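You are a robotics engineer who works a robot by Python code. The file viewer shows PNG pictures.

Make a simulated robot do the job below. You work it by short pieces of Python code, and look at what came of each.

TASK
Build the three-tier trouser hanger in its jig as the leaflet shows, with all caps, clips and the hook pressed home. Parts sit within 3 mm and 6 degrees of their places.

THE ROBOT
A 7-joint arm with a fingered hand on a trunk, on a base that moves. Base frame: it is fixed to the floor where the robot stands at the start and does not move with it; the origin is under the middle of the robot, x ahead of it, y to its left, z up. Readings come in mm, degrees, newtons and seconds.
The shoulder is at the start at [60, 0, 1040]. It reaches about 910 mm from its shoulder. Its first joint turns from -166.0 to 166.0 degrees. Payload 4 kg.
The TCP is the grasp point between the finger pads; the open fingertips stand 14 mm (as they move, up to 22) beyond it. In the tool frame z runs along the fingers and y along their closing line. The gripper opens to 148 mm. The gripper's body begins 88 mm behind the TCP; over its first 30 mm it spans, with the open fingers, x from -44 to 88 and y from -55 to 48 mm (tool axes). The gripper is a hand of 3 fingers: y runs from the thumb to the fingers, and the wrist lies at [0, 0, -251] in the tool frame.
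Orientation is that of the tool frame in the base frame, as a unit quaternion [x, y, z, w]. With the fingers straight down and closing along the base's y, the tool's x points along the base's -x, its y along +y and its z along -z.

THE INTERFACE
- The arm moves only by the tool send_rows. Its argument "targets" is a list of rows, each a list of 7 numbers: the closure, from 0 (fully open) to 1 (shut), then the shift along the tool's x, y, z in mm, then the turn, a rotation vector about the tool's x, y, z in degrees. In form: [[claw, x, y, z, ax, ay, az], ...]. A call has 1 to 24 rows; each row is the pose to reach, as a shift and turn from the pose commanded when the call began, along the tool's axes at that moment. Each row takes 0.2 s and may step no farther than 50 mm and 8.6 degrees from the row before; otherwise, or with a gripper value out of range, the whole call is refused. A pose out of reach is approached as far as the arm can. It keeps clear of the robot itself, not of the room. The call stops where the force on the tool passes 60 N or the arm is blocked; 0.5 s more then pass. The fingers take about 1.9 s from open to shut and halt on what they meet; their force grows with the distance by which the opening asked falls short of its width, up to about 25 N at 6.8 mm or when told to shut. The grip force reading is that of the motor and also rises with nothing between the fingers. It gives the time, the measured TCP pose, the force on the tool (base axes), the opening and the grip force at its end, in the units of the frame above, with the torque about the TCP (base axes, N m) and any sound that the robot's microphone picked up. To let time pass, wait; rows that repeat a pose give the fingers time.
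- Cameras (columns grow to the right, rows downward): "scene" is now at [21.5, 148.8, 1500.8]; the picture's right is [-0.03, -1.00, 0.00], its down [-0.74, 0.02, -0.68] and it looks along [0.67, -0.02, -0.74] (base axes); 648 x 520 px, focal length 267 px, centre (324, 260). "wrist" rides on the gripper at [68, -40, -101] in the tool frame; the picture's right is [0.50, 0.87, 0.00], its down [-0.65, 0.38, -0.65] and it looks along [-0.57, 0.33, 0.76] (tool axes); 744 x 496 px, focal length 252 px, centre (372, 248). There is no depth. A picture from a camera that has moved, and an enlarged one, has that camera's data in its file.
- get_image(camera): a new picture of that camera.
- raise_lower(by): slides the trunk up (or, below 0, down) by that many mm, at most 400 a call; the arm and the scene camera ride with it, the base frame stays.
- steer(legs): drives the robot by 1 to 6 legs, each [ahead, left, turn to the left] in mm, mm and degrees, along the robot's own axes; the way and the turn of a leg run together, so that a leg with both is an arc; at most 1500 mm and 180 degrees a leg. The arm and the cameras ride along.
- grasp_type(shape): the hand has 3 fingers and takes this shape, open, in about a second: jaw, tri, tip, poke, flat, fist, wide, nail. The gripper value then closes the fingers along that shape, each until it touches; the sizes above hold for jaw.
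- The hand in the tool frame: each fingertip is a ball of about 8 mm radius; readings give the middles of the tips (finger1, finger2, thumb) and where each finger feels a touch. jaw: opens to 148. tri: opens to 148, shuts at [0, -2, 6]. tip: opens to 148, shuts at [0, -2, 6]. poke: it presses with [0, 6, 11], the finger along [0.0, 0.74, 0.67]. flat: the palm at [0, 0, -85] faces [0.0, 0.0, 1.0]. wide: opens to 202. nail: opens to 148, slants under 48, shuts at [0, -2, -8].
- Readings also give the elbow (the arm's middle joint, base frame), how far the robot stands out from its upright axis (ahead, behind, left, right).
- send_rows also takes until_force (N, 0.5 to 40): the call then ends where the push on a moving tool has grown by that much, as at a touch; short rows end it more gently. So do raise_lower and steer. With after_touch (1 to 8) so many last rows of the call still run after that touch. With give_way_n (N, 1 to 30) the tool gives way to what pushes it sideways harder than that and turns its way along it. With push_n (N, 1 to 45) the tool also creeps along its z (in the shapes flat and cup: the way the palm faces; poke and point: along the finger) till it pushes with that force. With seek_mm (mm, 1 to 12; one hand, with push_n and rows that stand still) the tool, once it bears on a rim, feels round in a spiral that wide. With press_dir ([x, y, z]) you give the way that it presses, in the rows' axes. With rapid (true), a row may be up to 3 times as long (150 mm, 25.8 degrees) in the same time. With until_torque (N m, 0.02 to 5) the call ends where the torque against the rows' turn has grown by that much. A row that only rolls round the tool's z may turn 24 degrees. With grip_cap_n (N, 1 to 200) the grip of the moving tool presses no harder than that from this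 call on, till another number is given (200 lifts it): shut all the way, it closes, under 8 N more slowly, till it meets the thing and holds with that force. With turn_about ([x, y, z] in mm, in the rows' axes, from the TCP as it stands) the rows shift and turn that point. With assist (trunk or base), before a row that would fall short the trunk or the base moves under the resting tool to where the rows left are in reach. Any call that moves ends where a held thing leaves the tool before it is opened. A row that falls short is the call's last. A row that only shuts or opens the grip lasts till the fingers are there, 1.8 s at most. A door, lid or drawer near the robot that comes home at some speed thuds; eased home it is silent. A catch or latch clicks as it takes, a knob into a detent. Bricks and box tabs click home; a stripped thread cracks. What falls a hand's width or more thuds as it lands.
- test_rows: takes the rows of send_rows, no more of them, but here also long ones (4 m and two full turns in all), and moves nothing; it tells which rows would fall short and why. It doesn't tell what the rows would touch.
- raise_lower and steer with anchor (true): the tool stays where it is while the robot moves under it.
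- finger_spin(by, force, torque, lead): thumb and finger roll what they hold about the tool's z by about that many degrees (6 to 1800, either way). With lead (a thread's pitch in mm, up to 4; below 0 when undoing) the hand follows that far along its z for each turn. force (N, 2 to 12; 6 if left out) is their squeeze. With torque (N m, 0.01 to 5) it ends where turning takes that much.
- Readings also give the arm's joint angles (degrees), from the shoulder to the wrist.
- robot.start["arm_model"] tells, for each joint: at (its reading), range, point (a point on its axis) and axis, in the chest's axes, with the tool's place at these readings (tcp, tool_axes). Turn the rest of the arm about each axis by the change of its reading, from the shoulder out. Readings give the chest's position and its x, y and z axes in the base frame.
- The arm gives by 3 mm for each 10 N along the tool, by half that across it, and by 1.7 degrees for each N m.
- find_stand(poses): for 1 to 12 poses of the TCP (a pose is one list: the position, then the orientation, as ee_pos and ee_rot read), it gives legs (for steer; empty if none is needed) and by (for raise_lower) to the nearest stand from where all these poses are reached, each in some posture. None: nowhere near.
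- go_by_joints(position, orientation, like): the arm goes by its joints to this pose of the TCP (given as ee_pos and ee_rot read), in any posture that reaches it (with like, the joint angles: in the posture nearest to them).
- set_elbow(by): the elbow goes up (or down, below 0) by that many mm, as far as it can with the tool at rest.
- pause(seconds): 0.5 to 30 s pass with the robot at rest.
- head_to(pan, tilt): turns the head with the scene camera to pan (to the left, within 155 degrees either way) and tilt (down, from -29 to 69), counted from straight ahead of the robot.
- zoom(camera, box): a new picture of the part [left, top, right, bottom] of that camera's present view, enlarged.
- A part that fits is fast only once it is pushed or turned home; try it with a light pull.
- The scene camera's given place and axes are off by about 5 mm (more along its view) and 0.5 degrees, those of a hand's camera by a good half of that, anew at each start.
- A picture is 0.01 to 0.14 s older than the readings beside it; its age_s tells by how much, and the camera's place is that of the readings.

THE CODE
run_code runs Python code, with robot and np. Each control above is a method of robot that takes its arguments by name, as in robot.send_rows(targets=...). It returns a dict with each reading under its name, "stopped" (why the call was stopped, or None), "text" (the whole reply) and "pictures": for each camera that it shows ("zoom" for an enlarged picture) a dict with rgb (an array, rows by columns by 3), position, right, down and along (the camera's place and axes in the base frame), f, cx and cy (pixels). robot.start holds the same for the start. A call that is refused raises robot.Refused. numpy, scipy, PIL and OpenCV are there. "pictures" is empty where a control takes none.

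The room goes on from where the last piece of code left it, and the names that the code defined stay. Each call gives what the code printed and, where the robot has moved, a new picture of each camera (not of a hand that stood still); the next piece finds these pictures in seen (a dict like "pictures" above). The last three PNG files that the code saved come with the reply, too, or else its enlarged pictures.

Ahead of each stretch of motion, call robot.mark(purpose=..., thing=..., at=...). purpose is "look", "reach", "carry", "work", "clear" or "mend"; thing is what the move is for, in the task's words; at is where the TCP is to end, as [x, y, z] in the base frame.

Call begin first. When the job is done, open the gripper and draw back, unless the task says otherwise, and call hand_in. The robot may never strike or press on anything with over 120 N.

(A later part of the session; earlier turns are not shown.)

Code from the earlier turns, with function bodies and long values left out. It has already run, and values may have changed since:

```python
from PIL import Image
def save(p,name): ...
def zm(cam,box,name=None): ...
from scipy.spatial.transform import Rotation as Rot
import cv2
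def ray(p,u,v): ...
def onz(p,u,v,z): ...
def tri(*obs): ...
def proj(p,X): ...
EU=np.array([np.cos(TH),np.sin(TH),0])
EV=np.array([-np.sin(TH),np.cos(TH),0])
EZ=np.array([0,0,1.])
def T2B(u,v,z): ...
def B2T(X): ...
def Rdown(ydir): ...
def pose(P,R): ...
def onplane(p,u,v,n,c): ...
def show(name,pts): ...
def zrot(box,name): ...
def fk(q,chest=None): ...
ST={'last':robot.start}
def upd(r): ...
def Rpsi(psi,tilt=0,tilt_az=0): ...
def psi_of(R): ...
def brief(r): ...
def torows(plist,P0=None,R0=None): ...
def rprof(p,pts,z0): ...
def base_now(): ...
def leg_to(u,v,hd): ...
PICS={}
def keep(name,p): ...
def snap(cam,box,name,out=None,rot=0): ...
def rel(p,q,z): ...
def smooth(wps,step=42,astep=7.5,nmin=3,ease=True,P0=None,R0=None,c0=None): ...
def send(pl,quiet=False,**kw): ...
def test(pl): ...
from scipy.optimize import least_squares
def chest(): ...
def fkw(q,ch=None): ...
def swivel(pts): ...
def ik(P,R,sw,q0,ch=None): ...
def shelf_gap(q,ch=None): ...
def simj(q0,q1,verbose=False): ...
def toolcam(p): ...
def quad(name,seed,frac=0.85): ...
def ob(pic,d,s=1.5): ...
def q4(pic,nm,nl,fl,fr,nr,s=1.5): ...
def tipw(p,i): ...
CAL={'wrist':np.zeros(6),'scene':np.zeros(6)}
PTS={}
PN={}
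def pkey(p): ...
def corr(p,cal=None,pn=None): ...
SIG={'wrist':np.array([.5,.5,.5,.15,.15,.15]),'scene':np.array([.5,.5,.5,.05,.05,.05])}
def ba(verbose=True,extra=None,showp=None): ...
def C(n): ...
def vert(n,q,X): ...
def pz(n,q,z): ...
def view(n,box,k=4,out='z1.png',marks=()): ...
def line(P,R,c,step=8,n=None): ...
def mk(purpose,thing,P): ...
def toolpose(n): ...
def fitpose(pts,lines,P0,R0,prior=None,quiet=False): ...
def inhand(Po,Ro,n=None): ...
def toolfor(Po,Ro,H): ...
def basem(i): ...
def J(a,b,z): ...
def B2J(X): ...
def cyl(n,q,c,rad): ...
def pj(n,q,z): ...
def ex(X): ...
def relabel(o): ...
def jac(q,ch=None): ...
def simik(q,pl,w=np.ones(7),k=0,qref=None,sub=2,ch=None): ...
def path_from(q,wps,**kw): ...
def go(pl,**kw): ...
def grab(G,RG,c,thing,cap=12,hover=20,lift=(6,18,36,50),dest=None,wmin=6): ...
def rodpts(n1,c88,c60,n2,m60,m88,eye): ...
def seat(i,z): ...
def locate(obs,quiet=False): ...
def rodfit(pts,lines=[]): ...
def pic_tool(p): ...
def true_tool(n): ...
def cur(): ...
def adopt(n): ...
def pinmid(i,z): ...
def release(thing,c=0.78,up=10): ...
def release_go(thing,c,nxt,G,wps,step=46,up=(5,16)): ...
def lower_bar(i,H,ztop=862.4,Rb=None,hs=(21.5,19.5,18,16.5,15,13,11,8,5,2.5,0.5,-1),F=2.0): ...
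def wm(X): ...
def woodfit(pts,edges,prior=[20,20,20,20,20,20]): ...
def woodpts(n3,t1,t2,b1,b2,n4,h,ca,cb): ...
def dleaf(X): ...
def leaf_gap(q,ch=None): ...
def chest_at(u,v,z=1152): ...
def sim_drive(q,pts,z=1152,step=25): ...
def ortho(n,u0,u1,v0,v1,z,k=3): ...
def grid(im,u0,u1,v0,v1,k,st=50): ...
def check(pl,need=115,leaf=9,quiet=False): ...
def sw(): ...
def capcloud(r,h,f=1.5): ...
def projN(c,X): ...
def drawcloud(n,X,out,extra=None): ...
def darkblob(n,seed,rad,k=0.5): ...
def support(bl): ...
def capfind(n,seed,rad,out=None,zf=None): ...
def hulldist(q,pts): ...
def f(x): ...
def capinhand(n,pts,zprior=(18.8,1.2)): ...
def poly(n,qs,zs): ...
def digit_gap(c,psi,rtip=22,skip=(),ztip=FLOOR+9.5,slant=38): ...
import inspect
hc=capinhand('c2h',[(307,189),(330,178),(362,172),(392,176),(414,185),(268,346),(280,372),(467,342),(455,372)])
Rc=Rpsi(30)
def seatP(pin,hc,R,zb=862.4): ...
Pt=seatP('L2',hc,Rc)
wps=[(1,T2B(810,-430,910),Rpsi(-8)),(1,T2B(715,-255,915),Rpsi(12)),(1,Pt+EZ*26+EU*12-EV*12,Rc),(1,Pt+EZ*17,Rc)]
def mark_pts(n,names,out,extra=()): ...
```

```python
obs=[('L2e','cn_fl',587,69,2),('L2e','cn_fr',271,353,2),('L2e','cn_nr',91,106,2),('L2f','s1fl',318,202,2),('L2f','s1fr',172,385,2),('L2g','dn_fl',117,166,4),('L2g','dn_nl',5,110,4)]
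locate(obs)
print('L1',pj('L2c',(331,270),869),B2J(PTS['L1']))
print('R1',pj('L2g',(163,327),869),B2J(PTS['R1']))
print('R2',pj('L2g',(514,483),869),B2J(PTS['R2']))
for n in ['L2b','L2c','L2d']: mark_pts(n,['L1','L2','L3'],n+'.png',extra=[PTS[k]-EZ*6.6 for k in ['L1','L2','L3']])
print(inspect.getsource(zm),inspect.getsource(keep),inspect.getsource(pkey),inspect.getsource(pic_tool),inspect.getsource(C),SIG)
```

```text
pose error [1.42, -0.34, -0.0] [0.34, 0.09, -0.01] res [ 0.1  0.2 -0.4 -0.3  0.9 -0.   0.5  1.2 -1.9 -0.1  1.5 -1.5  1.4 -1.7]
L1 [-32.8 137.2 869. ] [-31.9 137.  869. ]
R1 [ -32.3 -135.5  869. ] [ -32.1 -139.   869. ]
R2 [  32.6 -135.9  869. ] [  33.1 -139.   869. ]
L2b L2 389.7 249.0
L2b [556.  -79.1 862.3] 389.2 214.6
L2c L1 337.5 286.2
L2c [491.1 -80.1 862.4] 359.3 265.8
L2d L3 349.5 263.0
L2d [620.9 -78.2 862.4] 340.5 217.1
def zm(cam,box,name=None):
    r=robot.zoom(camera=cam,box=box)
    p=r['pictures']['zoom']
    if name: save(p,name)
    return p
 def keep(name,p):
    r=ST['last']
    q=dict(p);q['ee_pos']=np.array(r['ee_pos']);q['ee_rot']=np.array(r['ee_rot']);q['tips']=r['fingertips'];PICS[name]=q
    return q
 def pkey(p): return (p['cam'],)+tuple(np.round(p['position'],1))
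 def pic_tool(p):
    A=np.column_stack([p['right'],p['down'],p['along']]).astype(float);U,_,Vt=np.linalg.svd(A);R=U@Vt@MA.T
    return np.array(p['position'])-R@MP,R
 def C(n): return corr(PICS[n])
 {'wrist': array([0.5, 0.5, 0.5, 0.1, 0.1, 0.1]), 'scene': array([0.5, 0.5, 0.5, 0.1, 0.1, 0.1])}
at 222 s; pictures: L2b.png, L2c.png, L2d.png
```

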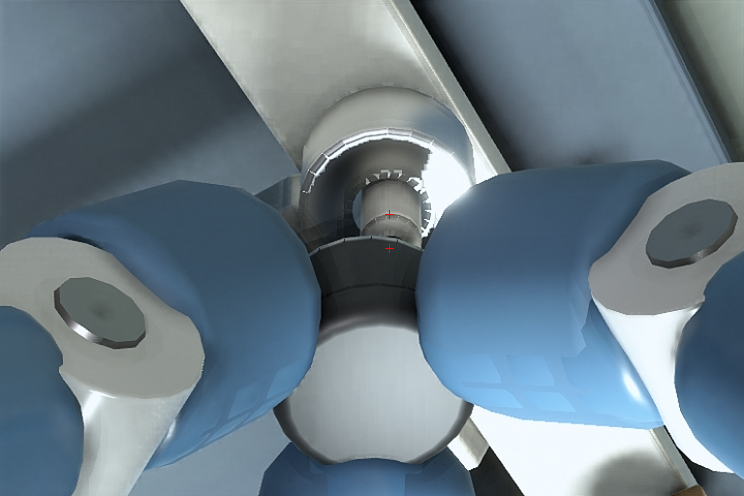

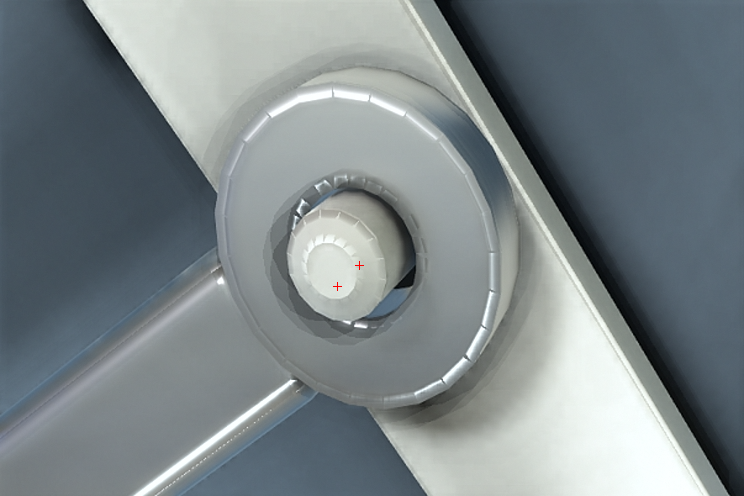

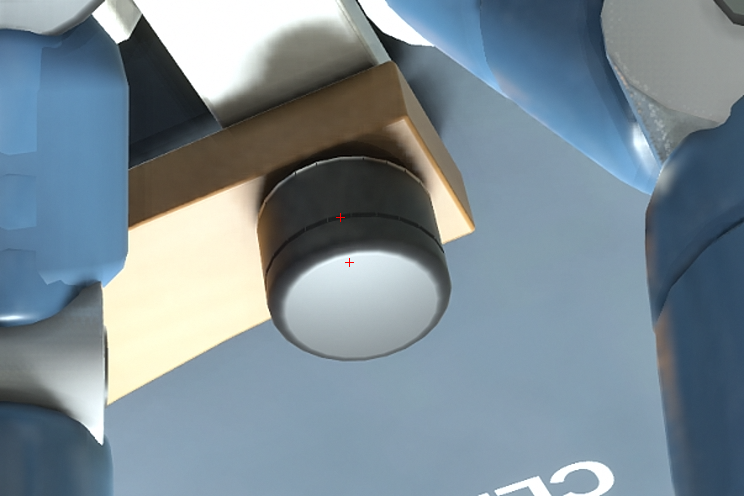

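```python
def locate2(obs,sp=1.5,sr=0.35,quiet=False):
    key=pkey(PICS[obs[0][0]]);sig=np.array([sp]*3+[sr]*3)
    def f(x):
        res=[(proj(corr(PICS[n],CAL,{key:x}),PTS[X] if isinstance(X,str) else X)-[u,v])/s for n,X,u,v,s in obs]
        return np.concatenate(res+[x/sig])
    s=least_squares(f,np.zeros(6));PN[key]=s.x
    if not quiet: print('pose error',np.round(B2T(s.x[:3]),2).tolist(),np.round(B2T(s.x[3:]),2).tolist(),'res',s.fun[:-6])
locate2(obs+[('L2g','R1',163,327,3),('L2g','R2',514,483,3)])
print('L1',pj('L2c',(331,270),869),B2J(PTS['L1']))
print('L2',pj('L2b',(391.5,205),862.4),B2J(PTS['L2']))
print('L3 cap top',pj('L2d',(360,303),875),B2J(PTS['L3']))
P,R=true_tool('L2b');print('tool',B2T(P),B2T(R[:,2])*57.3,'cap bottom',B2J(P+R@hc),'cur',B2T(cur()[0]))
hc2=capinhand('L2b',[(312,252),(335,241),(365,237),(395,240),(418,248),(275,410),(290,440),(472,405),(458,438)],zprior=(17.8,1))
```

```text
pose error [1.19, -0.26, 0.58] [0.26, -0.22, -0.01] res [-0.1  0.2 -0.4 -0.4  0.7 -0.1  0.7  1.1 -1.5 -0.3  2.1 -1.9  1.9 -2.
 -1.1  1.4 -0.5  0.4]
L1 [-32.8 137.2 869. ] [-31.9 137.  869. ]
L2 [ 32.4 138.1 862.4] [ 33.  137.4 868.9]
L3 cap top [ 98.4 137.8 875. ] [ 97.9 137.6 869. ]
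tool [554.5 -81.4 899.7] [ -0.    0.2 -57.3] cap bottom [ 31.9 135.5 881.8] cur [553.7 -80.5 898.6]
cap bottom centre in hand [0.18, 0.95, 17.8] res [-0.6 -0.7  0.1  0.6  0.8  1.7 -0.1  0.8 -1.   0.4  1.9  0. ]
at 222 s; pictures: none, as the robot has not moved
```

```python
hc=(hc+hc2)/2
for k,ab in [('L0',(-98.0,137.2)),('L1',(-32.8,137.3)),('L2',(32.3,137.8)),('L3',(97.8,137.8))]: PTS[k]=J(ab[0],ab[1],869.)
adopt('L2b');P,R=cur()
Pt=seatP('L2',hc,R);print(B2T(Pt),B2T(P))
r=send([(1,Pt+EZ*14,R),(1,Pt+EZ*10,R),(1,Pt+EZ*7,R),(1,Pt+EZ*4,R),(1,Pt+EZ*2,R),(1,Pt+EZ*0,R),(1,Pt-EZ*1.5,R)],until_force=4,grip_cap_n=22)
snap('wrist',[320,165,420,245],'L2h','a.png')
snap('wrist',[230,30,350,130],'L2i','b.png')
```

```text
[554.7 -79.2 880.2] [554.5 -81.4 899.7]
t 223.7 stop: stopped in row 6: the force on the tool changed by as much as was asked; the commanded pose now lies on the row's line, as far along as the tool got | uvz [556.  -78.2 885.5] psi 30.3 zax [-0.2 -0. ] | F [-0.6  0.1  0.2] Tq [0.02, 0.02, 0.01] w 16.2 g 22.5
   q [-38.8, 66.7, 37.9, 62.7, -39.3, 62.5, 46.8] elbow [ 464.6 -365.3 1259.8] chest [ 172.7 -585.4 1153.6] tips [[11.0, 7.5, 5.5], [-12.1, 7.0, 4.6], [-0.5, -12.0, 4.0]]
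   > touch: [[8.2, 5.4, 4.7], [-6.7, 5.0, 5.0], [0.4, -7.9, 4.3]]
   > joints allow a turn about the tool's z of: [160.0, -230.0]
   > stops so far: 1
   > stopped in row 6: the force on the tool changed by as much as was asked; the commanded pose now lies on the row's line, as far along as the tool got
at 224 s; pictures: scene, wrist, a.png, b.png
```

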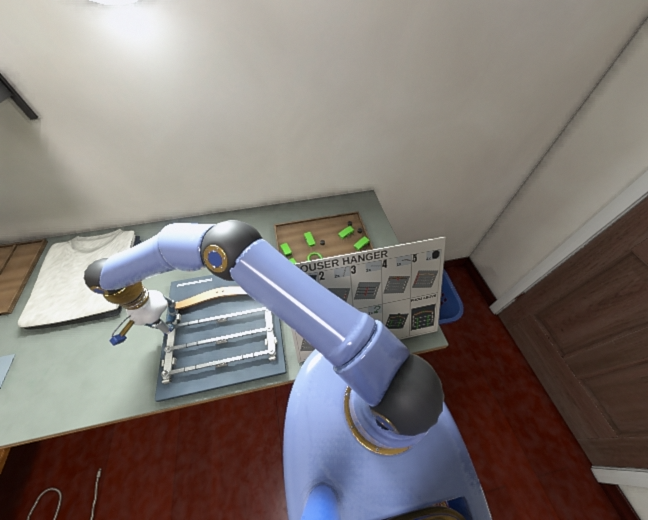

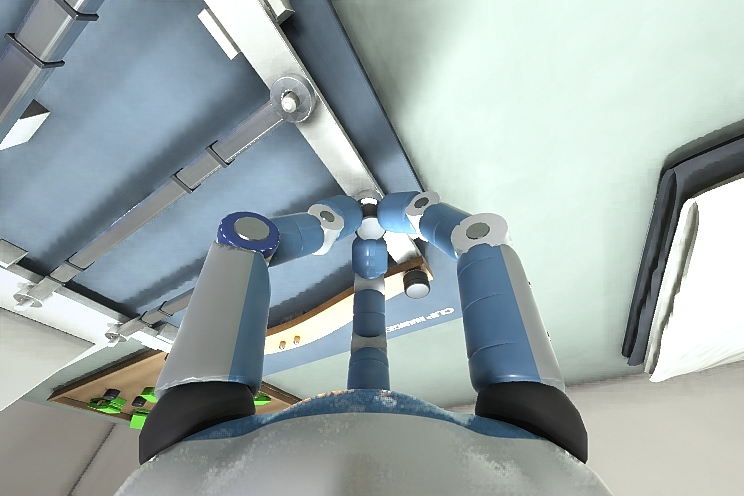

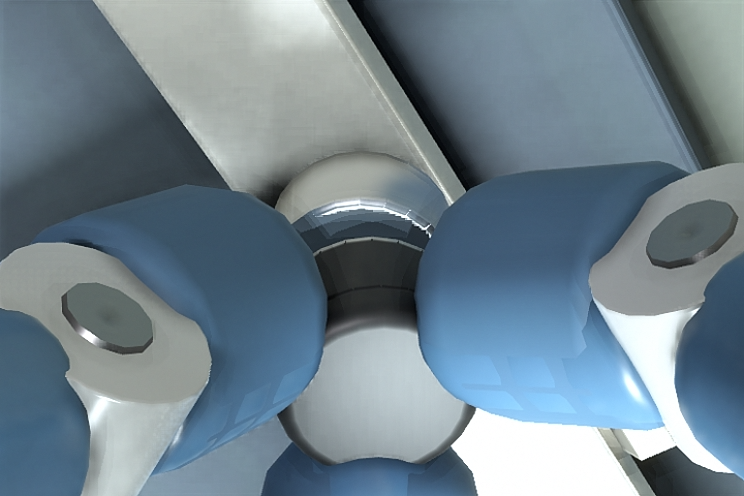

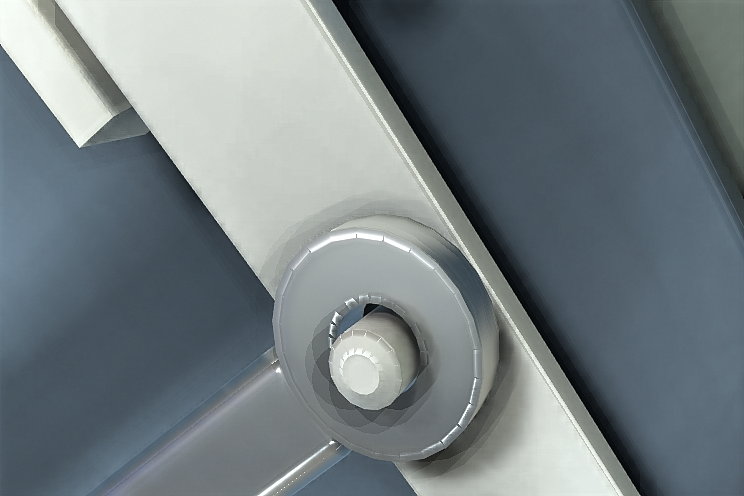

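```python
snap('wrist',[185,0,305,80],'L2j');mark_pts('L2j',[k for k in PTS if k.startswith('cn')],'a.png')
snap('wrist',[0,85,120,165],'L2k');mark_pts('L2k',[k for k in PTS if k.startswith('s')],'b.png')
snap('wrist',[370,245,470,312],'L2l','c.png')
```

```text
L2j cn_fl 617.6 49.5
L2j cn_fr 276.1 362.5
L2j cn_nr 67.9 88.4
L2k s1fl 103.3 209.0
at 224 s; pictures: a.png, b.png, c.png
```

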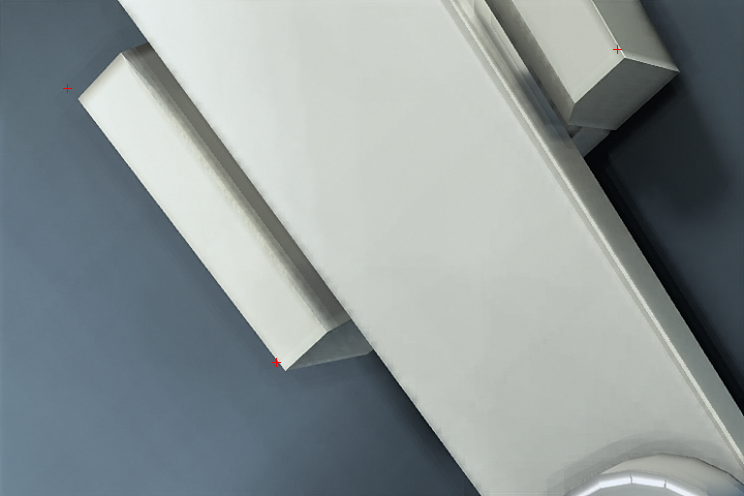

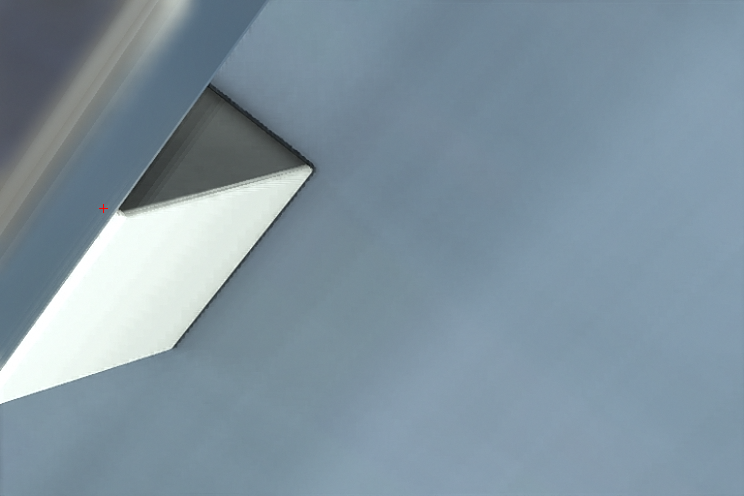

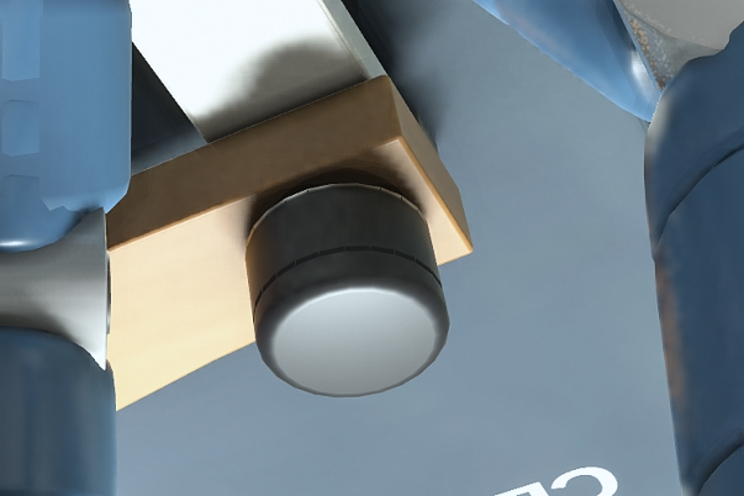

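```python
locate2([('L2j','cn_fl',625,57,2),('L2j','cn_fr',286,370,2),('L2j','cn_nr',79,99,2),('L2k','s1fl',120,213,2)],sp=1,sr=0.2)
print('L1',pj('L2i',(358,374),869),B2J(PTS['L1']))
print('L3 cap top',pj('L2l',(352,340),875),B2J(PTS['L3']))
P,R=true_tool('L2h');print('tool',B2T(P),B2T(R[:,2])*57.3,'cap bottom',B2J(P+R@hc),'cur',B2T(cur()[0]))
```

```text
pose error [-0.47, -0.09, 0.35] [-0.04, 0.04, -0.03] res [ 0.2  0.8 -0.4 -0.4  0.1 -0.7  0.   0.3]
L1 [-32.1 137.2 869. ] [-32.8 137.3 869. ]
L3 cap top [ 97.2 138.2 875. ] [ 97.8 137.8 869. ]
tool [555.8 -78.9 885.1] [ -0.3   0.  -57.3] cap bottom [ 33.3 138.  867.3] cur [556.1 -78.6 885.1]
at 224 s; pictures: none, as the robot has not moved
```

```python
P,R=cur();mk('work','cap',P-EZ*6)
r=send([(1,P-EZ*h,R) for h in (2,4,5.5,7,8.5,10,11,12)],until_force=18)
snap('wrist',[320,165,420,245],'L2m','a.png')
snap('wrist',[230,30,350,130],'L2n','b.png')
```

```text
t 225.9 stop: stopped in row 8: the force on the tool changed by as much as was asked; the commanded pose now lies on the row's line, as far along as the tool got | uvz [556.2 -76.9 884.4] psi 30.2 zax [-0.1  0.5] | F [1.4 2.9 3.6] Tq [0.15, -0.03, 0.02] w 15.4 g 22.3
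   q [-38.9, 66.6, 37.6, 63.1, -39.3, 61.6, 47.1] elbow [ 464.6 -365.3 1259.8] chest [ 172.6 -585.4 1153.5] tips [[8.1, 6.9, 2.8], [-8.7, 6.0, 4.1], [0.7, -10.6, 4.0]]
   > touch: [[7.2, 5.1, 10.1], [-7.7, 4.1, 7.3], [0.1, -8.4, 4.0]]
   > joints allow a turn about the tool's z of: [160.0, -230.0]
   > stops so far: 1
   > stopped in row 8: the force on the tool changed by as much as was asked; the commanded pose now lies on the row's line, as far along as the tool got
at 226 s; pictures: scene, wrist, a.png, b.png
```

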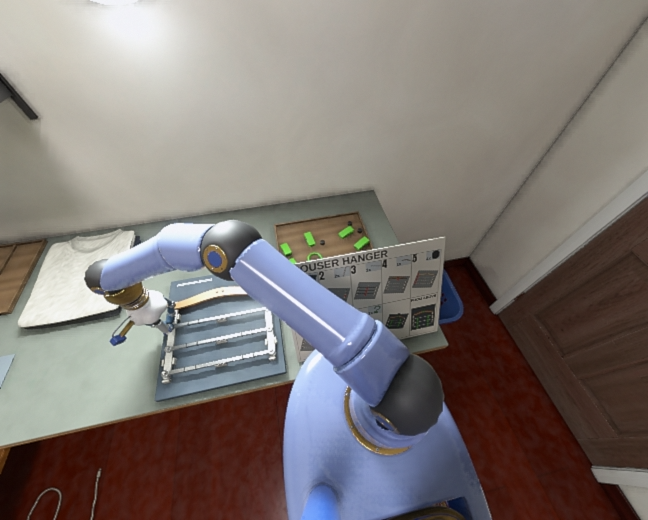

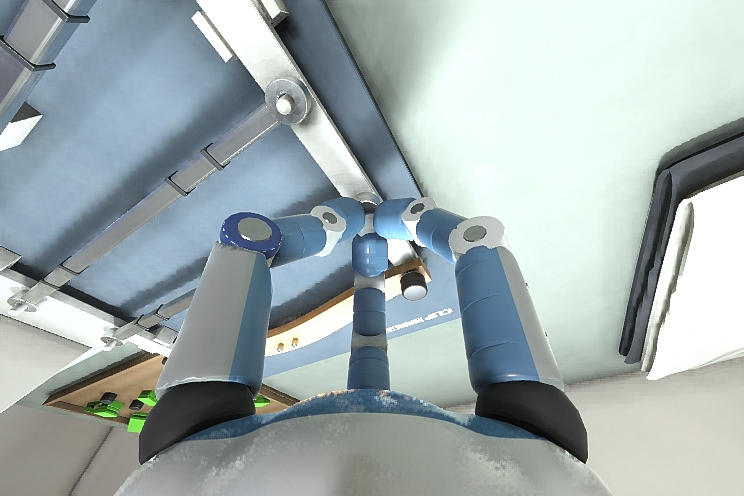

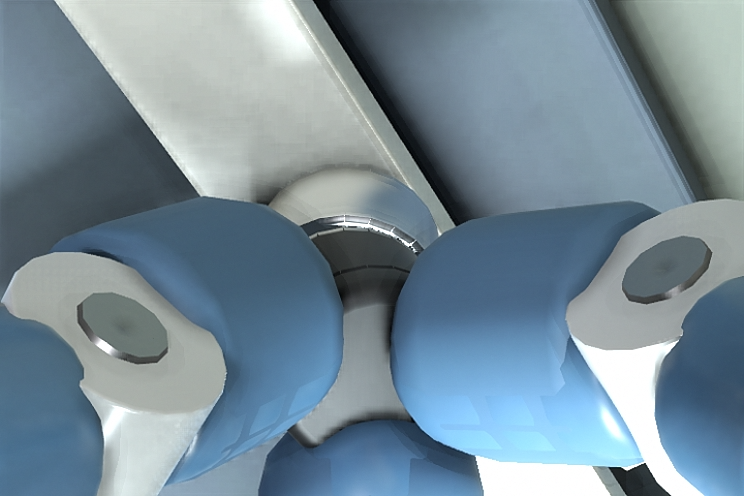

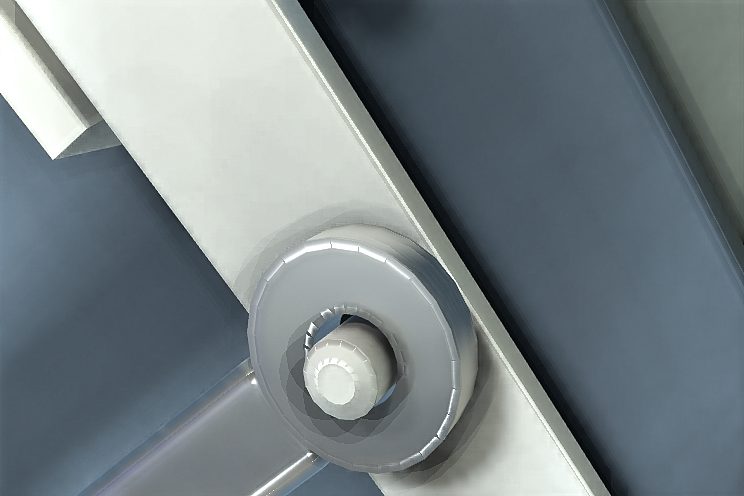

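```python
P,R=cur();R=Rc
X=PTS['L2']=J(33.0,137.8,869.);G=X.copy();G[2]=880.6
mk('work','cap',G)
r=send([(0.83,P+EZ*1,R),(0.83,G+EZ*2,R),(0.83,G,R)])
r=send([(1,G,R)]*2,grip_cap_n=12)
snap('wrist',[230,30,430,260],'pl0','a.png')
P,R=cur()
r=send([(1,P+EZ*1.5,R),(1,P+EZ*3,R),(1,P+EZ*4,R),(1,P+EZ*4,R),(1,P+EZ*4,R)])
snap('wrist',[230,30,430,260],'pl1','b.png')
```

```text
t 227.4 stop: None | uvz [554.2 -79.4 882.4] psi 30.2 zax [0. 0.] | F [0.2 1.6 7.7] Tq [0.12, 0.01, -0.02] w 23.9 g 0.2
   q [-39.0, 66.6, 37.3, 63.3, -39.2, 61.8, 47.2] elbow [ 465.9 -362.9 1259.9] chest [ 172.3 -585.7 1153.6] tips [[11.0, 9.9, 2.9], [-13.6, 7.7, 5.8], [-0.6, -15.3, 4.1]]
   > touch: [[8.8, 7.6, 6.9], -, -]
   > joints allow a turn about the tool's z of: [160.0, -230.0]
   > stops so far: 1
t 228.4 stop: None | uvz [556.  -79.3 876.2] psi 29.8 zax [-0.1 -0.3] | F [ 1.  -0.3  0. ] Tq [-0.03, -0.01, -0.01] w 18.0 g 8.8
   q [-39.4, 67.4, 37.0, 62.5, -39.2, 62.0, 47.4] elbow [ 466.  -361.8 1255.6] chest [ 172.7 -585.6 1153.6] tips [[15.2, 8.3, 3.7], [-11.0, 7.2, 5.5], [-0.5, -13.7, 5.1]]
   > touch: [[9.9, 5.8, 3.9], [-6.1, 3.8, 5.2], [0.7, -7.8, 4.8]]
   > joints allow a turn about the tool's z of: [160.0, -230.0]
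   > stops so far: 1
t 229.5 stop: None | uvz [555.1 -80.  879.6] psi 29.7 zax [-0.3 -0.4] | F [ 0.9 -0.6 -0.6] Tq [-0.02, 0.01, 0.04] w 15.2 g 8.6
   q [-39.3, 67.0, 37.1, 62.6, -39.0, 62.3, 47.4] elbow [ 466.2 -363.7 1259.9] chest [ 172.7 -585.5 1153.6] tips [[15.2, 8.3, 3.7], [-10.9, 6.5, 5.0], [-0.5, -13.7, 5.1]]
   > mean force: [0.44, -0.71, -0.45]
   > touch: [[8.9, 7.0, 4.8], [-6.3, 3.5, 5.3], [1.7, -8.3, 5.5]]
   > joints allow a turn about the tool's z of: [160.0, -230.0]
   > stops so far: 1
at 230 s; pictures: scene, wrist, a.png, b.png
```

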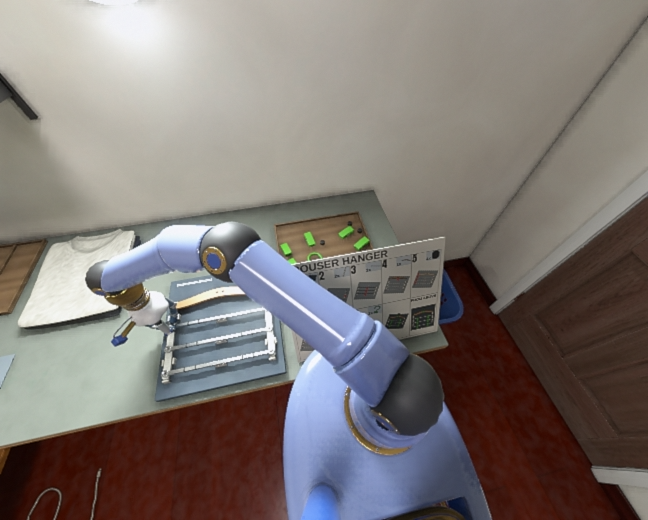

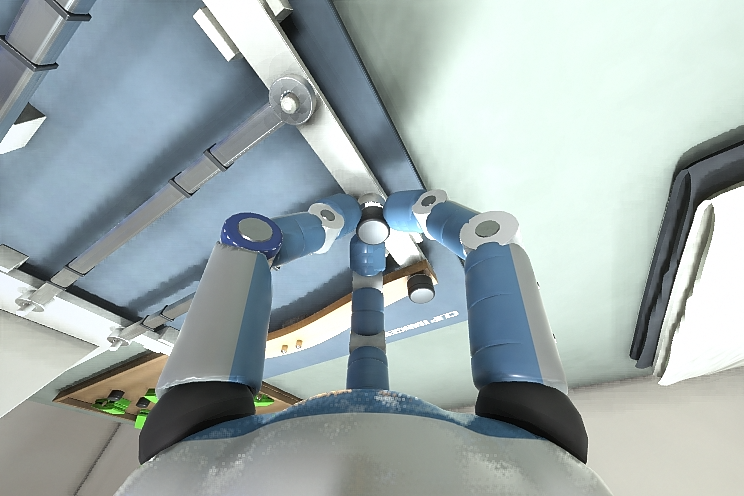

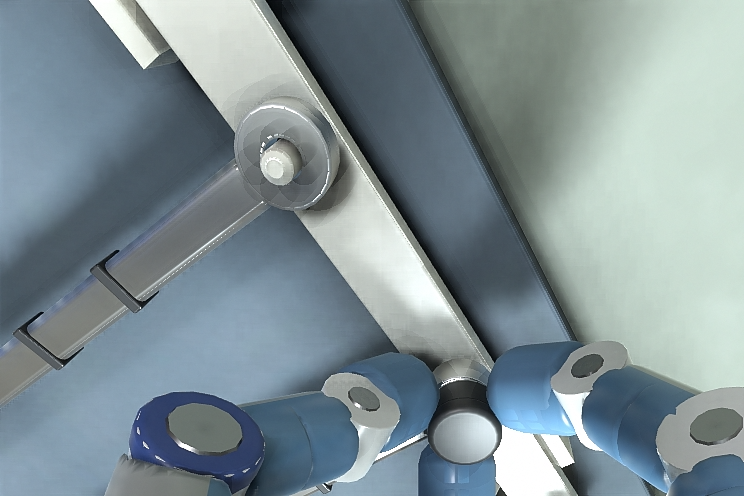

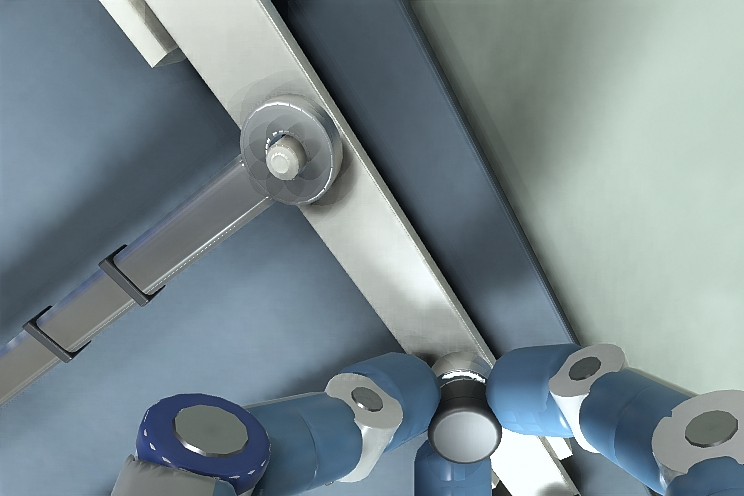

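```python
snap('wrist',[335,180,410,255],'pl2','a.png')
snap('wrist',[385,255,455,315],'pl3','b.png')
im=np.asarray(PICS['pl0']['rgb']).astype(np.uint8)[330:490,380:560];Image.fromarray(im).resize((720,640),Image.LANCZOS).save('c.png')
print(ST['last']['text'])
```

```text
time: 229.5
ee_pos: [559.1, 44.0, 879.6]
ee_rot: [0.404, 0.915, -0.004, 0.0]
ft_force: [1.0, -0.4, -0.6]
mean force: [0.44, -0.71, -0.45]
wrist_torque: [-0.02, 0.01, 0.04]
width: 15.2
grasp_force: 8.6
shape: jaw
fingertips: [[15.2, 8.3, 3.7], [-10.9, 6.5, 5.0], [-0.5, -13.7, 5.1]]
touch: [[8.9, 7.0, 4.8], [-6.3, 3.5, 5.3], [1.7, -8.3, 5.5]]
joint angles: [-39.3, 67.0, 37.1, 62.6, -39.0, 62.3, 47.4]
elbow: [534.8, -252.3, 1259.9]
joints allow a turn about the tool's z of: [160.0, -230.0]
trunk travel left (down, up): [-589.0, 1.0]
robot x, y, heading: [297.4, -531.7, 13.1]
stands out: [438.0, 330.0, 569.0, 313.0]
chest position: [297.2, -533.2, 1153.6]
chest axes: [[0.9743, 0.2253, -0.0001], [-0.2253, 0.9743, -0.0002], [0.0001, 0.0002, 1.0]]
head pan, tilt: [-11.9, 55.1]
stops so far: 1
at 230 s; pictures: a.png, b.png, c.png
```

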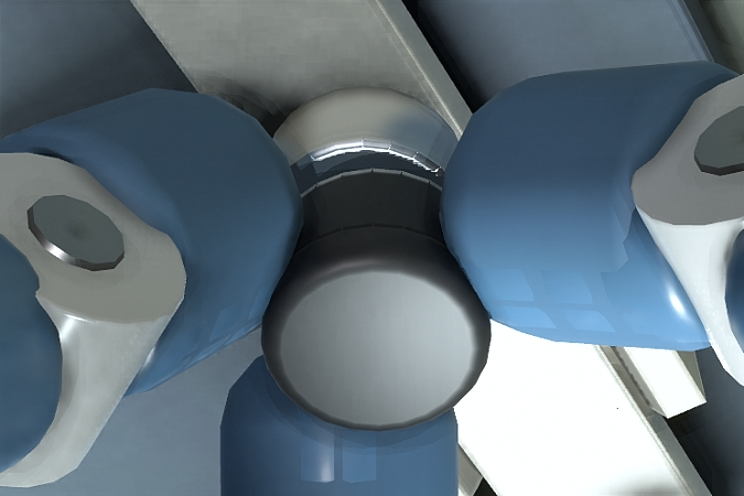

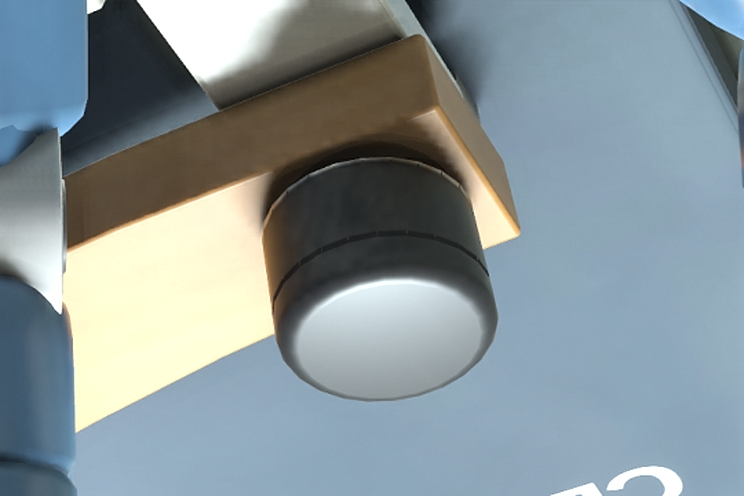

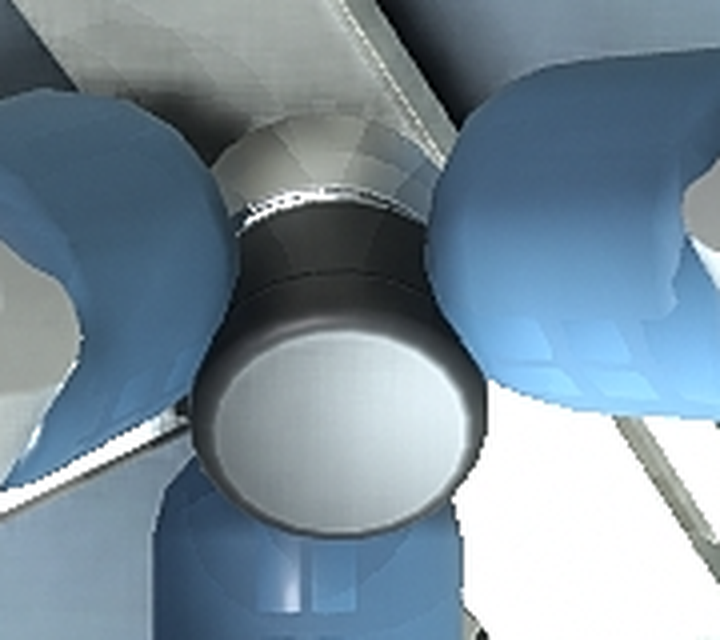

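```python
def cmdpose():
    P,R=cur();F=np.array(ST['last']['ft_force'],float)
    if np.linalg.norm(F)>2.2:
        f=R.T@F;P=P-R@(f*[0.15,0.15,0.3])
    return P,R
def torows(plist,P0=None,R0=None):
    if P0 is None: P0,R0=cmdpose()
    rows=[]
    for c,P,R in plist:
        rv=Rot.from_matrix(R0.T@R).as_rotvec(degrees=True)
        rows.append([float(np.clip(c,0,1))]+[float(a) for a in R0.T@(np.array(P)-P0)]+[float(a) for a in rv])
    return rows
def still(c,n,**kw):
    r=upd(robot.send_rows(targets=[[c,0,0,0,0,0,0]]*n,**kw));ST['c']=c;brief(r);return r
P,R=cur();print(B2T(P))
mk('mend','cap',P-EZ*3.4)
r=send([(1,P+EZ*h,R) for h in (3,6,8)])
r=send([(1,P+EZ*h,R) for h in (5,2.5,0,-2,-3.4)],until_force=3)
snap('wrist',[335,180,410,255],'pl4','a.png')
```

```text
[554.8 -79.8 879.6]
t 230.4 stop: None | uvz [554.4 -78.4 889.6] psi 29.7 zax [-0.3 -0.4] | F [ 0.8 -0.7 -0.9] Tq [-0.0, -0.01, 0.03] w 15.7 g 8.2
   q [-39.3, 66.2, 37.3, 62.5, -38.6, 63.0, 47.2] elbow [ 464.7 -364.7 1263.8] chest [ 172.6 -585.5 1153.6] tips [[15.0, 8.2, 4.5], [-10.0, 6.6, 5.4], [-0.5, -13.7, 5.1]]
   > touch: [[10.1, 6.9, 3.8], [-5.2, 3.4, 4.9], [1.8, -7.0, 4.8]]
   > joints allow a turn about the tool's z of: [160.0, -230.0]
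   > stops so far: 1
t 231.7 stop: None | uvz [554.  -78.4 876.1] psi 29.7 zax [-0.3 -0.4] | F [-1.  -0.8  1.1] Tq [-0.0, -0.01, -0.01] w 15.7 g 8.7
   q [-39.5, 67.3, 36.7, 62.6, -38.9, 61.8, 47.3] elbow [ 464.5 -362.  1258. ] chest [ 172.7 -585.5 1153.6] tips [[15.1, 8.5, 4.3], [-11.7, 5.4, 4.8], [-0.5, -13.7, 5.1]]
   > touch: [[10.1, 6.1, 4.3], [-5.4, 1.9, 4.4], [2.0, -8.0, 5.2]]
   > joints allow a turn about the tool's z of: [160.0, -230.0]
   > stops so far: 1
at 232 s; pictures: scene, wrist, a.png
```

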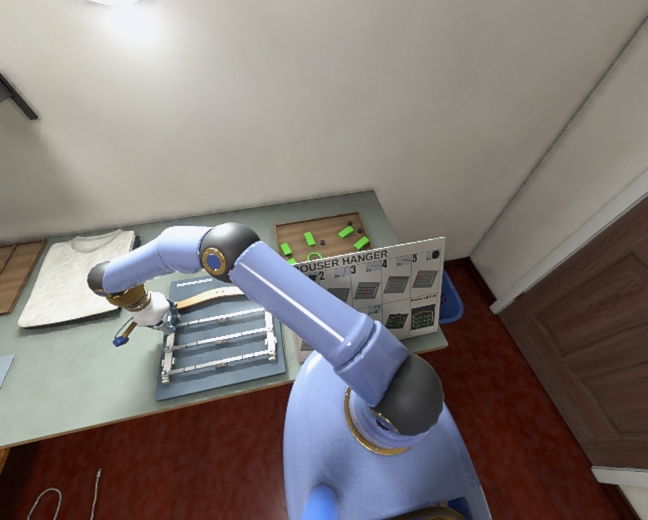

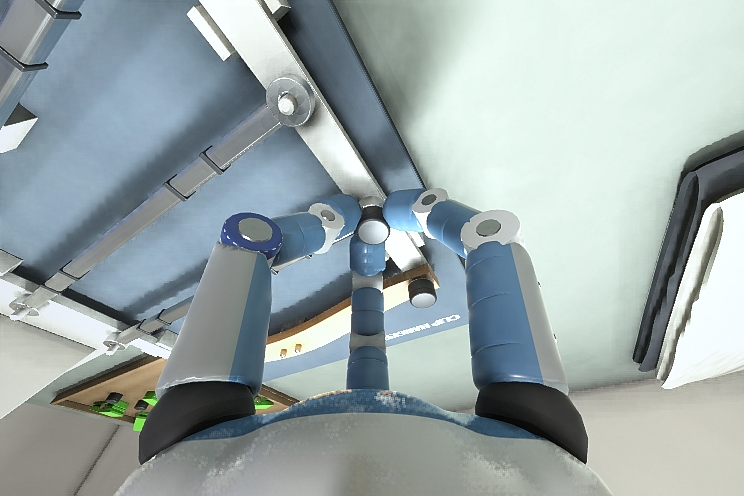

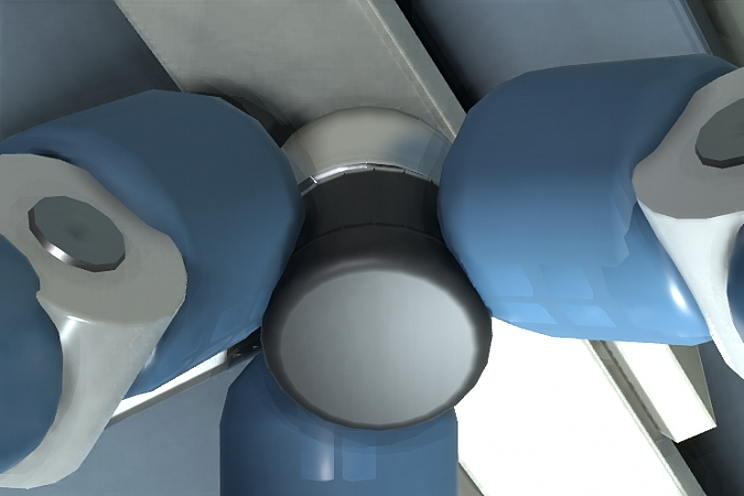

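```python
P,R=cur();X=P+R@np.array([1.9,0.3,0]);X[2]=869;print(B2J(X),B2J(PTS['L2']))
X=(X+PTS['L2'])/2;T=X.copy();T[2]=892
mk('work','cap',T)
r=send([(0.8,P,R),(0.8,T-EZ*6,Rc),(0.86,T+EZ*5,Rc),(0.97,T+EZ*6,Rc)],grip_cap_n=25)
r=send([(0.97,T+EZ*h,Rc) for h in (3,1,-1,-3,-4.5)],until_force=3)
snap('wrist',[335,180,410,255],'pl5','a.png')
```

```text
[ 31.1 139.1 869. ] [ 33.  137.8 869. ]
t 234.8 stop: None | uvz [555.6 -77.9 898. ] psi 30.1 zax [-0.  -0.4] | F [ 0.6 -0.2 -0.3] Tq [0.0, 0.02, 0.0] w 7.2 g 14.1
   q [-39.3, 65.4, 37.3, 62.3, -38.0, 63.8, 46.4] elbow [ 464.7 -365.2 1270.2] chest [ 172.6 -585.5 1153.6] tips [[6.6, 2.8, 3.1], [-6.4, 3.5, 2.9], [-0.5, -6.8, 3.7]]
   > joints allow a turn about the tool's z of: [160.0, -230.0]
   > stops so far: 1
t 236.2 stop: stopped in row 4: the force on the tool changed by as much as was asked; the commanded pose now lies on the row's line, as far along as the tool got | uvz [555.2 -77.7 893.2] psi 30.1 zax [0.1 0.2] | F [ 0.5 -1.1  2.3] Tq [-0.04, 0.02, 0.02] w 4.8 g 0.1
   q [-39.3, 65.6, 37.1, 62.9, -38.1, 62.6, 46.6] elbow [ 464.  -365.9 1266.1] chest [ 172.6 -585.6 1153.6] tips [[8.2, 4.4, 4.7], [-7.8, 4.6, 5.4], [-0.7, -9.7, 6.4]]
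   > touch: [[8.6, 1.9, 14.0], [-7.8, 2.2, 15.1], -]
   > joints allow a turn about the tool's z of: [160.0, -230.0]
   > stops so far: 1
   > stopped in row 4: the force on the tool changed by as much as was asked; the commanded pose now lies on the row's line, as far along as the tool got
at 236 s; pictures: scene, wrist, a.png
```

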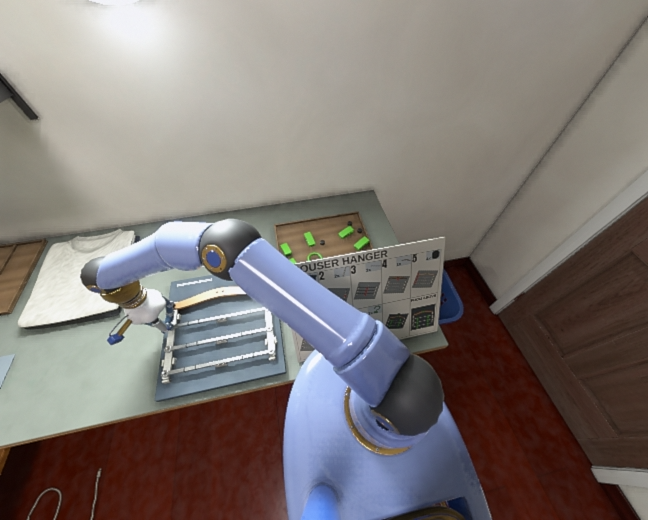

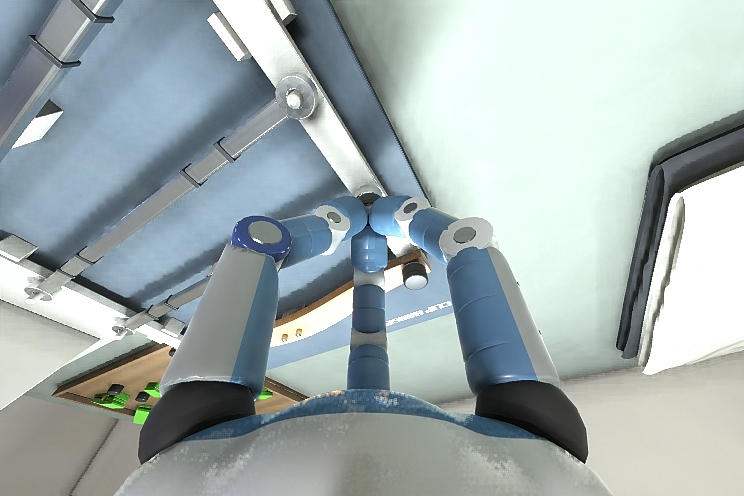

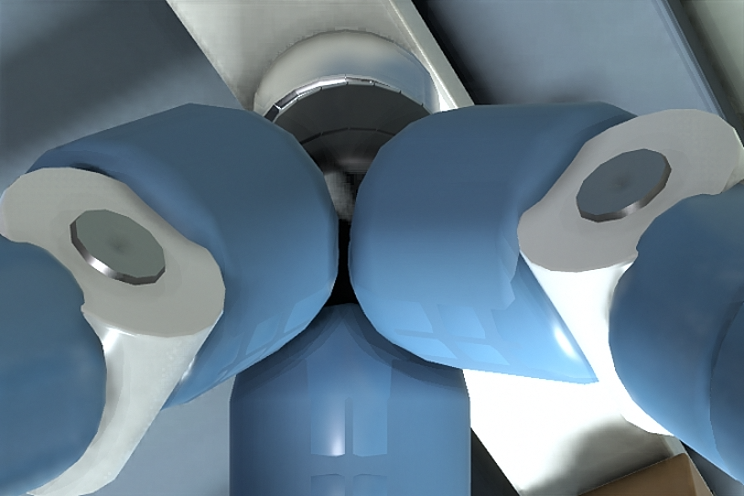

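```python
r=still(0.99,6,push_n=30)
snap('wrist',[335,180,410,255],'pl6','a.png')
snap('wrist',[230,30,430,260],'pl7','b.png')
```

```text
t 238.1 stop: None | uvz [554.9 -77.7 889.7] psi 30.1 zax [0.3 0.4] | F [-0.6 -0.7 29.6] Tq [-0.02, 0.06, 0.0] w 0.1 g 16.6
   q [-39.5, 65.9, 36.8, 62.7, -38.2, 62.1, 46.6] elbow [ 463.3 -362.9 1263.4] chest [ 171.9 -587.2 1154.2] tips [[4.9, 2.6, 4.9], [-5.4, 3.1, 5.2], [0.2, -7.3, 5.7]]
   > mean force: [0.14, -0.02, 26.33]
   > touch: [-, -, [0.1, -4.7, 10.4]]
   > joints allow a turn about the tool's z of: [160.0, -230.0]
   > heard: snap
   > stops so far: 1
at 238 s; pictures: scene, wrist, a.png, b.png
```

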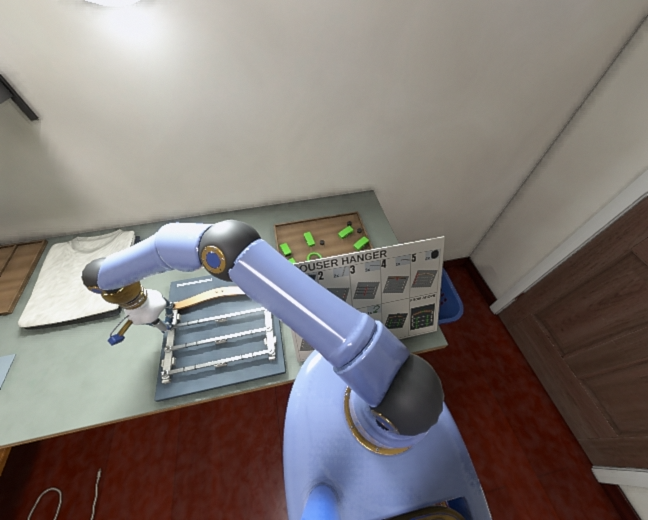

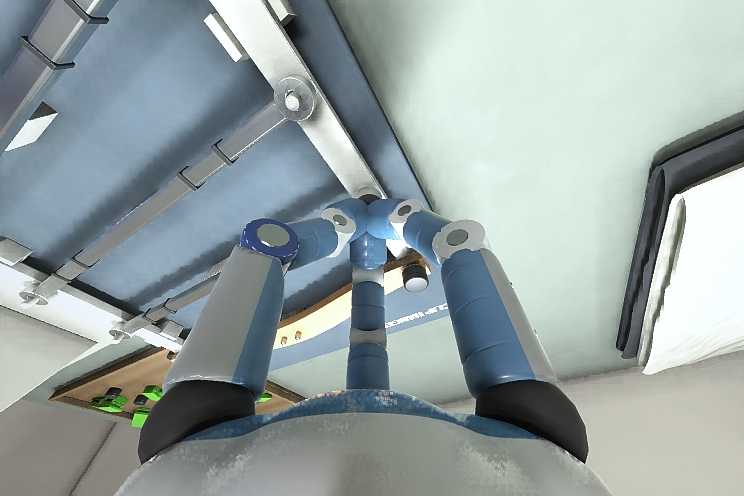

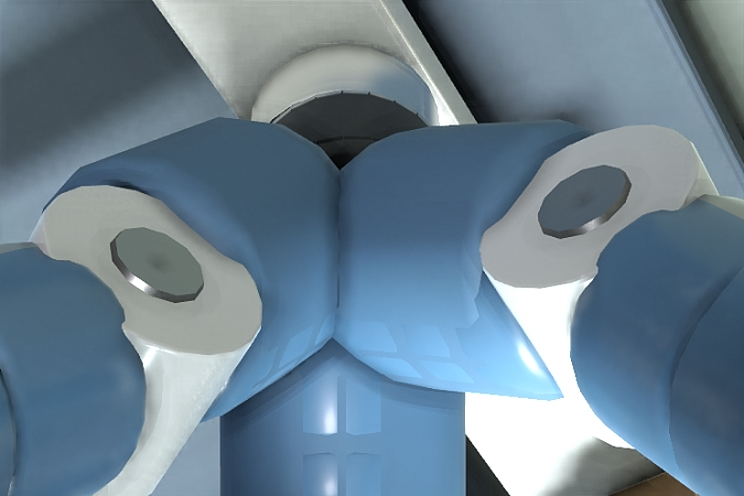

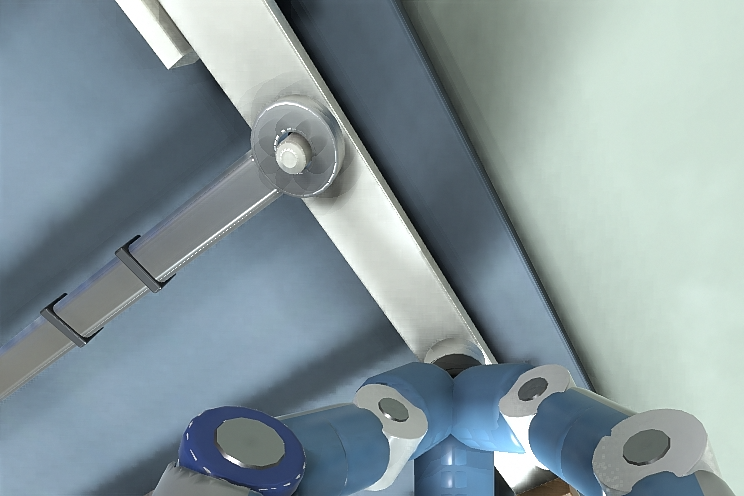

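```python
P,R=cur();G=P.copy();G[2]=877.5;print(B2T(G),B2T(PTS['L2']))
G[:2]=(G[:2]+PTS['L2'][:2])/2
r=send([(0.99,P+EZ*1,Rc),(0.92,P+EZ*6,Rc),(0.79,P+EZ*6,Rc),(0.79,G+EZ*8,Rc),(0.79,G+EZ*3,Rc),(0.79,G,Rc)])
r=still(1,2,grip_cap_n=10)
snap('wrist',[230,30,430,260],'pl0','a.png')
P,R=cur()
r=send([(1,P+EZ*1.5,R),(1,P+EZ*3,R),(1,P+EZ*3,R),(1,P+EZ*3,R)])
snap('wrist',[230,30,430,260],'pl1','b.png')
```

```text
[553.7 -77.5 877.5] [556.  -78.7 869. ]
t 240.2 stop: None | uvz [554.7 -78.  873.7] psi 30.1 zax [0.1 0.1] | F [ 0.7  0.2 -0.7] Tq [-0.04, 0.01, 0.01] w 32.3 g 0.1
   q [-39.7, 67.2, 35.9, 62.9, -38.2, 60.7, 46.6] elbow [ 464.5 -361.5 1256.2] chest [ 173.3 -584.9 1153.9] tips [[20.5, 11.6, 6.1], [-20.1, 11.3, 5.7], [0.3, -24.0, 5.3]]
   > joints allow a turn about the tool's z of: [160.0, -230.0]
   > stops so far: 1
t 241.7 stop: None | uvz [554.8 -78.3 873.6] psi 30.2 zax [0. 0.] | F [ 0.1 -0.7  1.4] Tq [0.01, 0.01, -0.02] w 13.0 g 6.8
   q [-39.7, 67.2, 35.9, 62.9, -38.2, 60.7, 46.6] elbow [ 465.4 -360.7 1258.7] chest [ 173.2 -585.1 1153.9] tips [[12.8, 8.3, 5.2], [-11.1, 7.1, 5.4], [0.5, -13.9, 6.1]]
   > mean force: [-0.08, 0.23, 0.12]
   > touch: [[7.4, 6.8, 6.3], [-6.4, 4.0, 5.5], [-0.1, -8.6, 5.4]]
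   > joints allow a turn about the tool's z of: [160.0, -230.0]
   > stops so far: 1
t 242.8 stop: None | uvz [555.2 -78.  875.1] psi 30.2 zax [0. 0.] | F [-0.9 -1.1 -2.8] Tq [-0.02, 0.02, -0.01] w 13.0 g 9.8
   q [-39.7, 67.0, 35.9, 62.8, -38.1, 60.9, 46.4] elbow [ 461.5 -363.1 1255.7] chest [ 173.2 -585.  1153.9] tips [[13.4, 6.5, 6.4], [-11.1, 7.1, 5.4], [0.5, -13.9, 6.1]]
   > mean force: [-1.78, -0.81, -1.81]
   > touch: [[7.9, 6.1, 5.9], [-6.9, 3.9, 4.7], [0.0, -8.0, 5.8]]
   > joints allow a turn about the tool's z of: [160.0, -230.0]
   > stops so far: 1
at 243 s; pictures: scene, wrist, a.png, b.png
```

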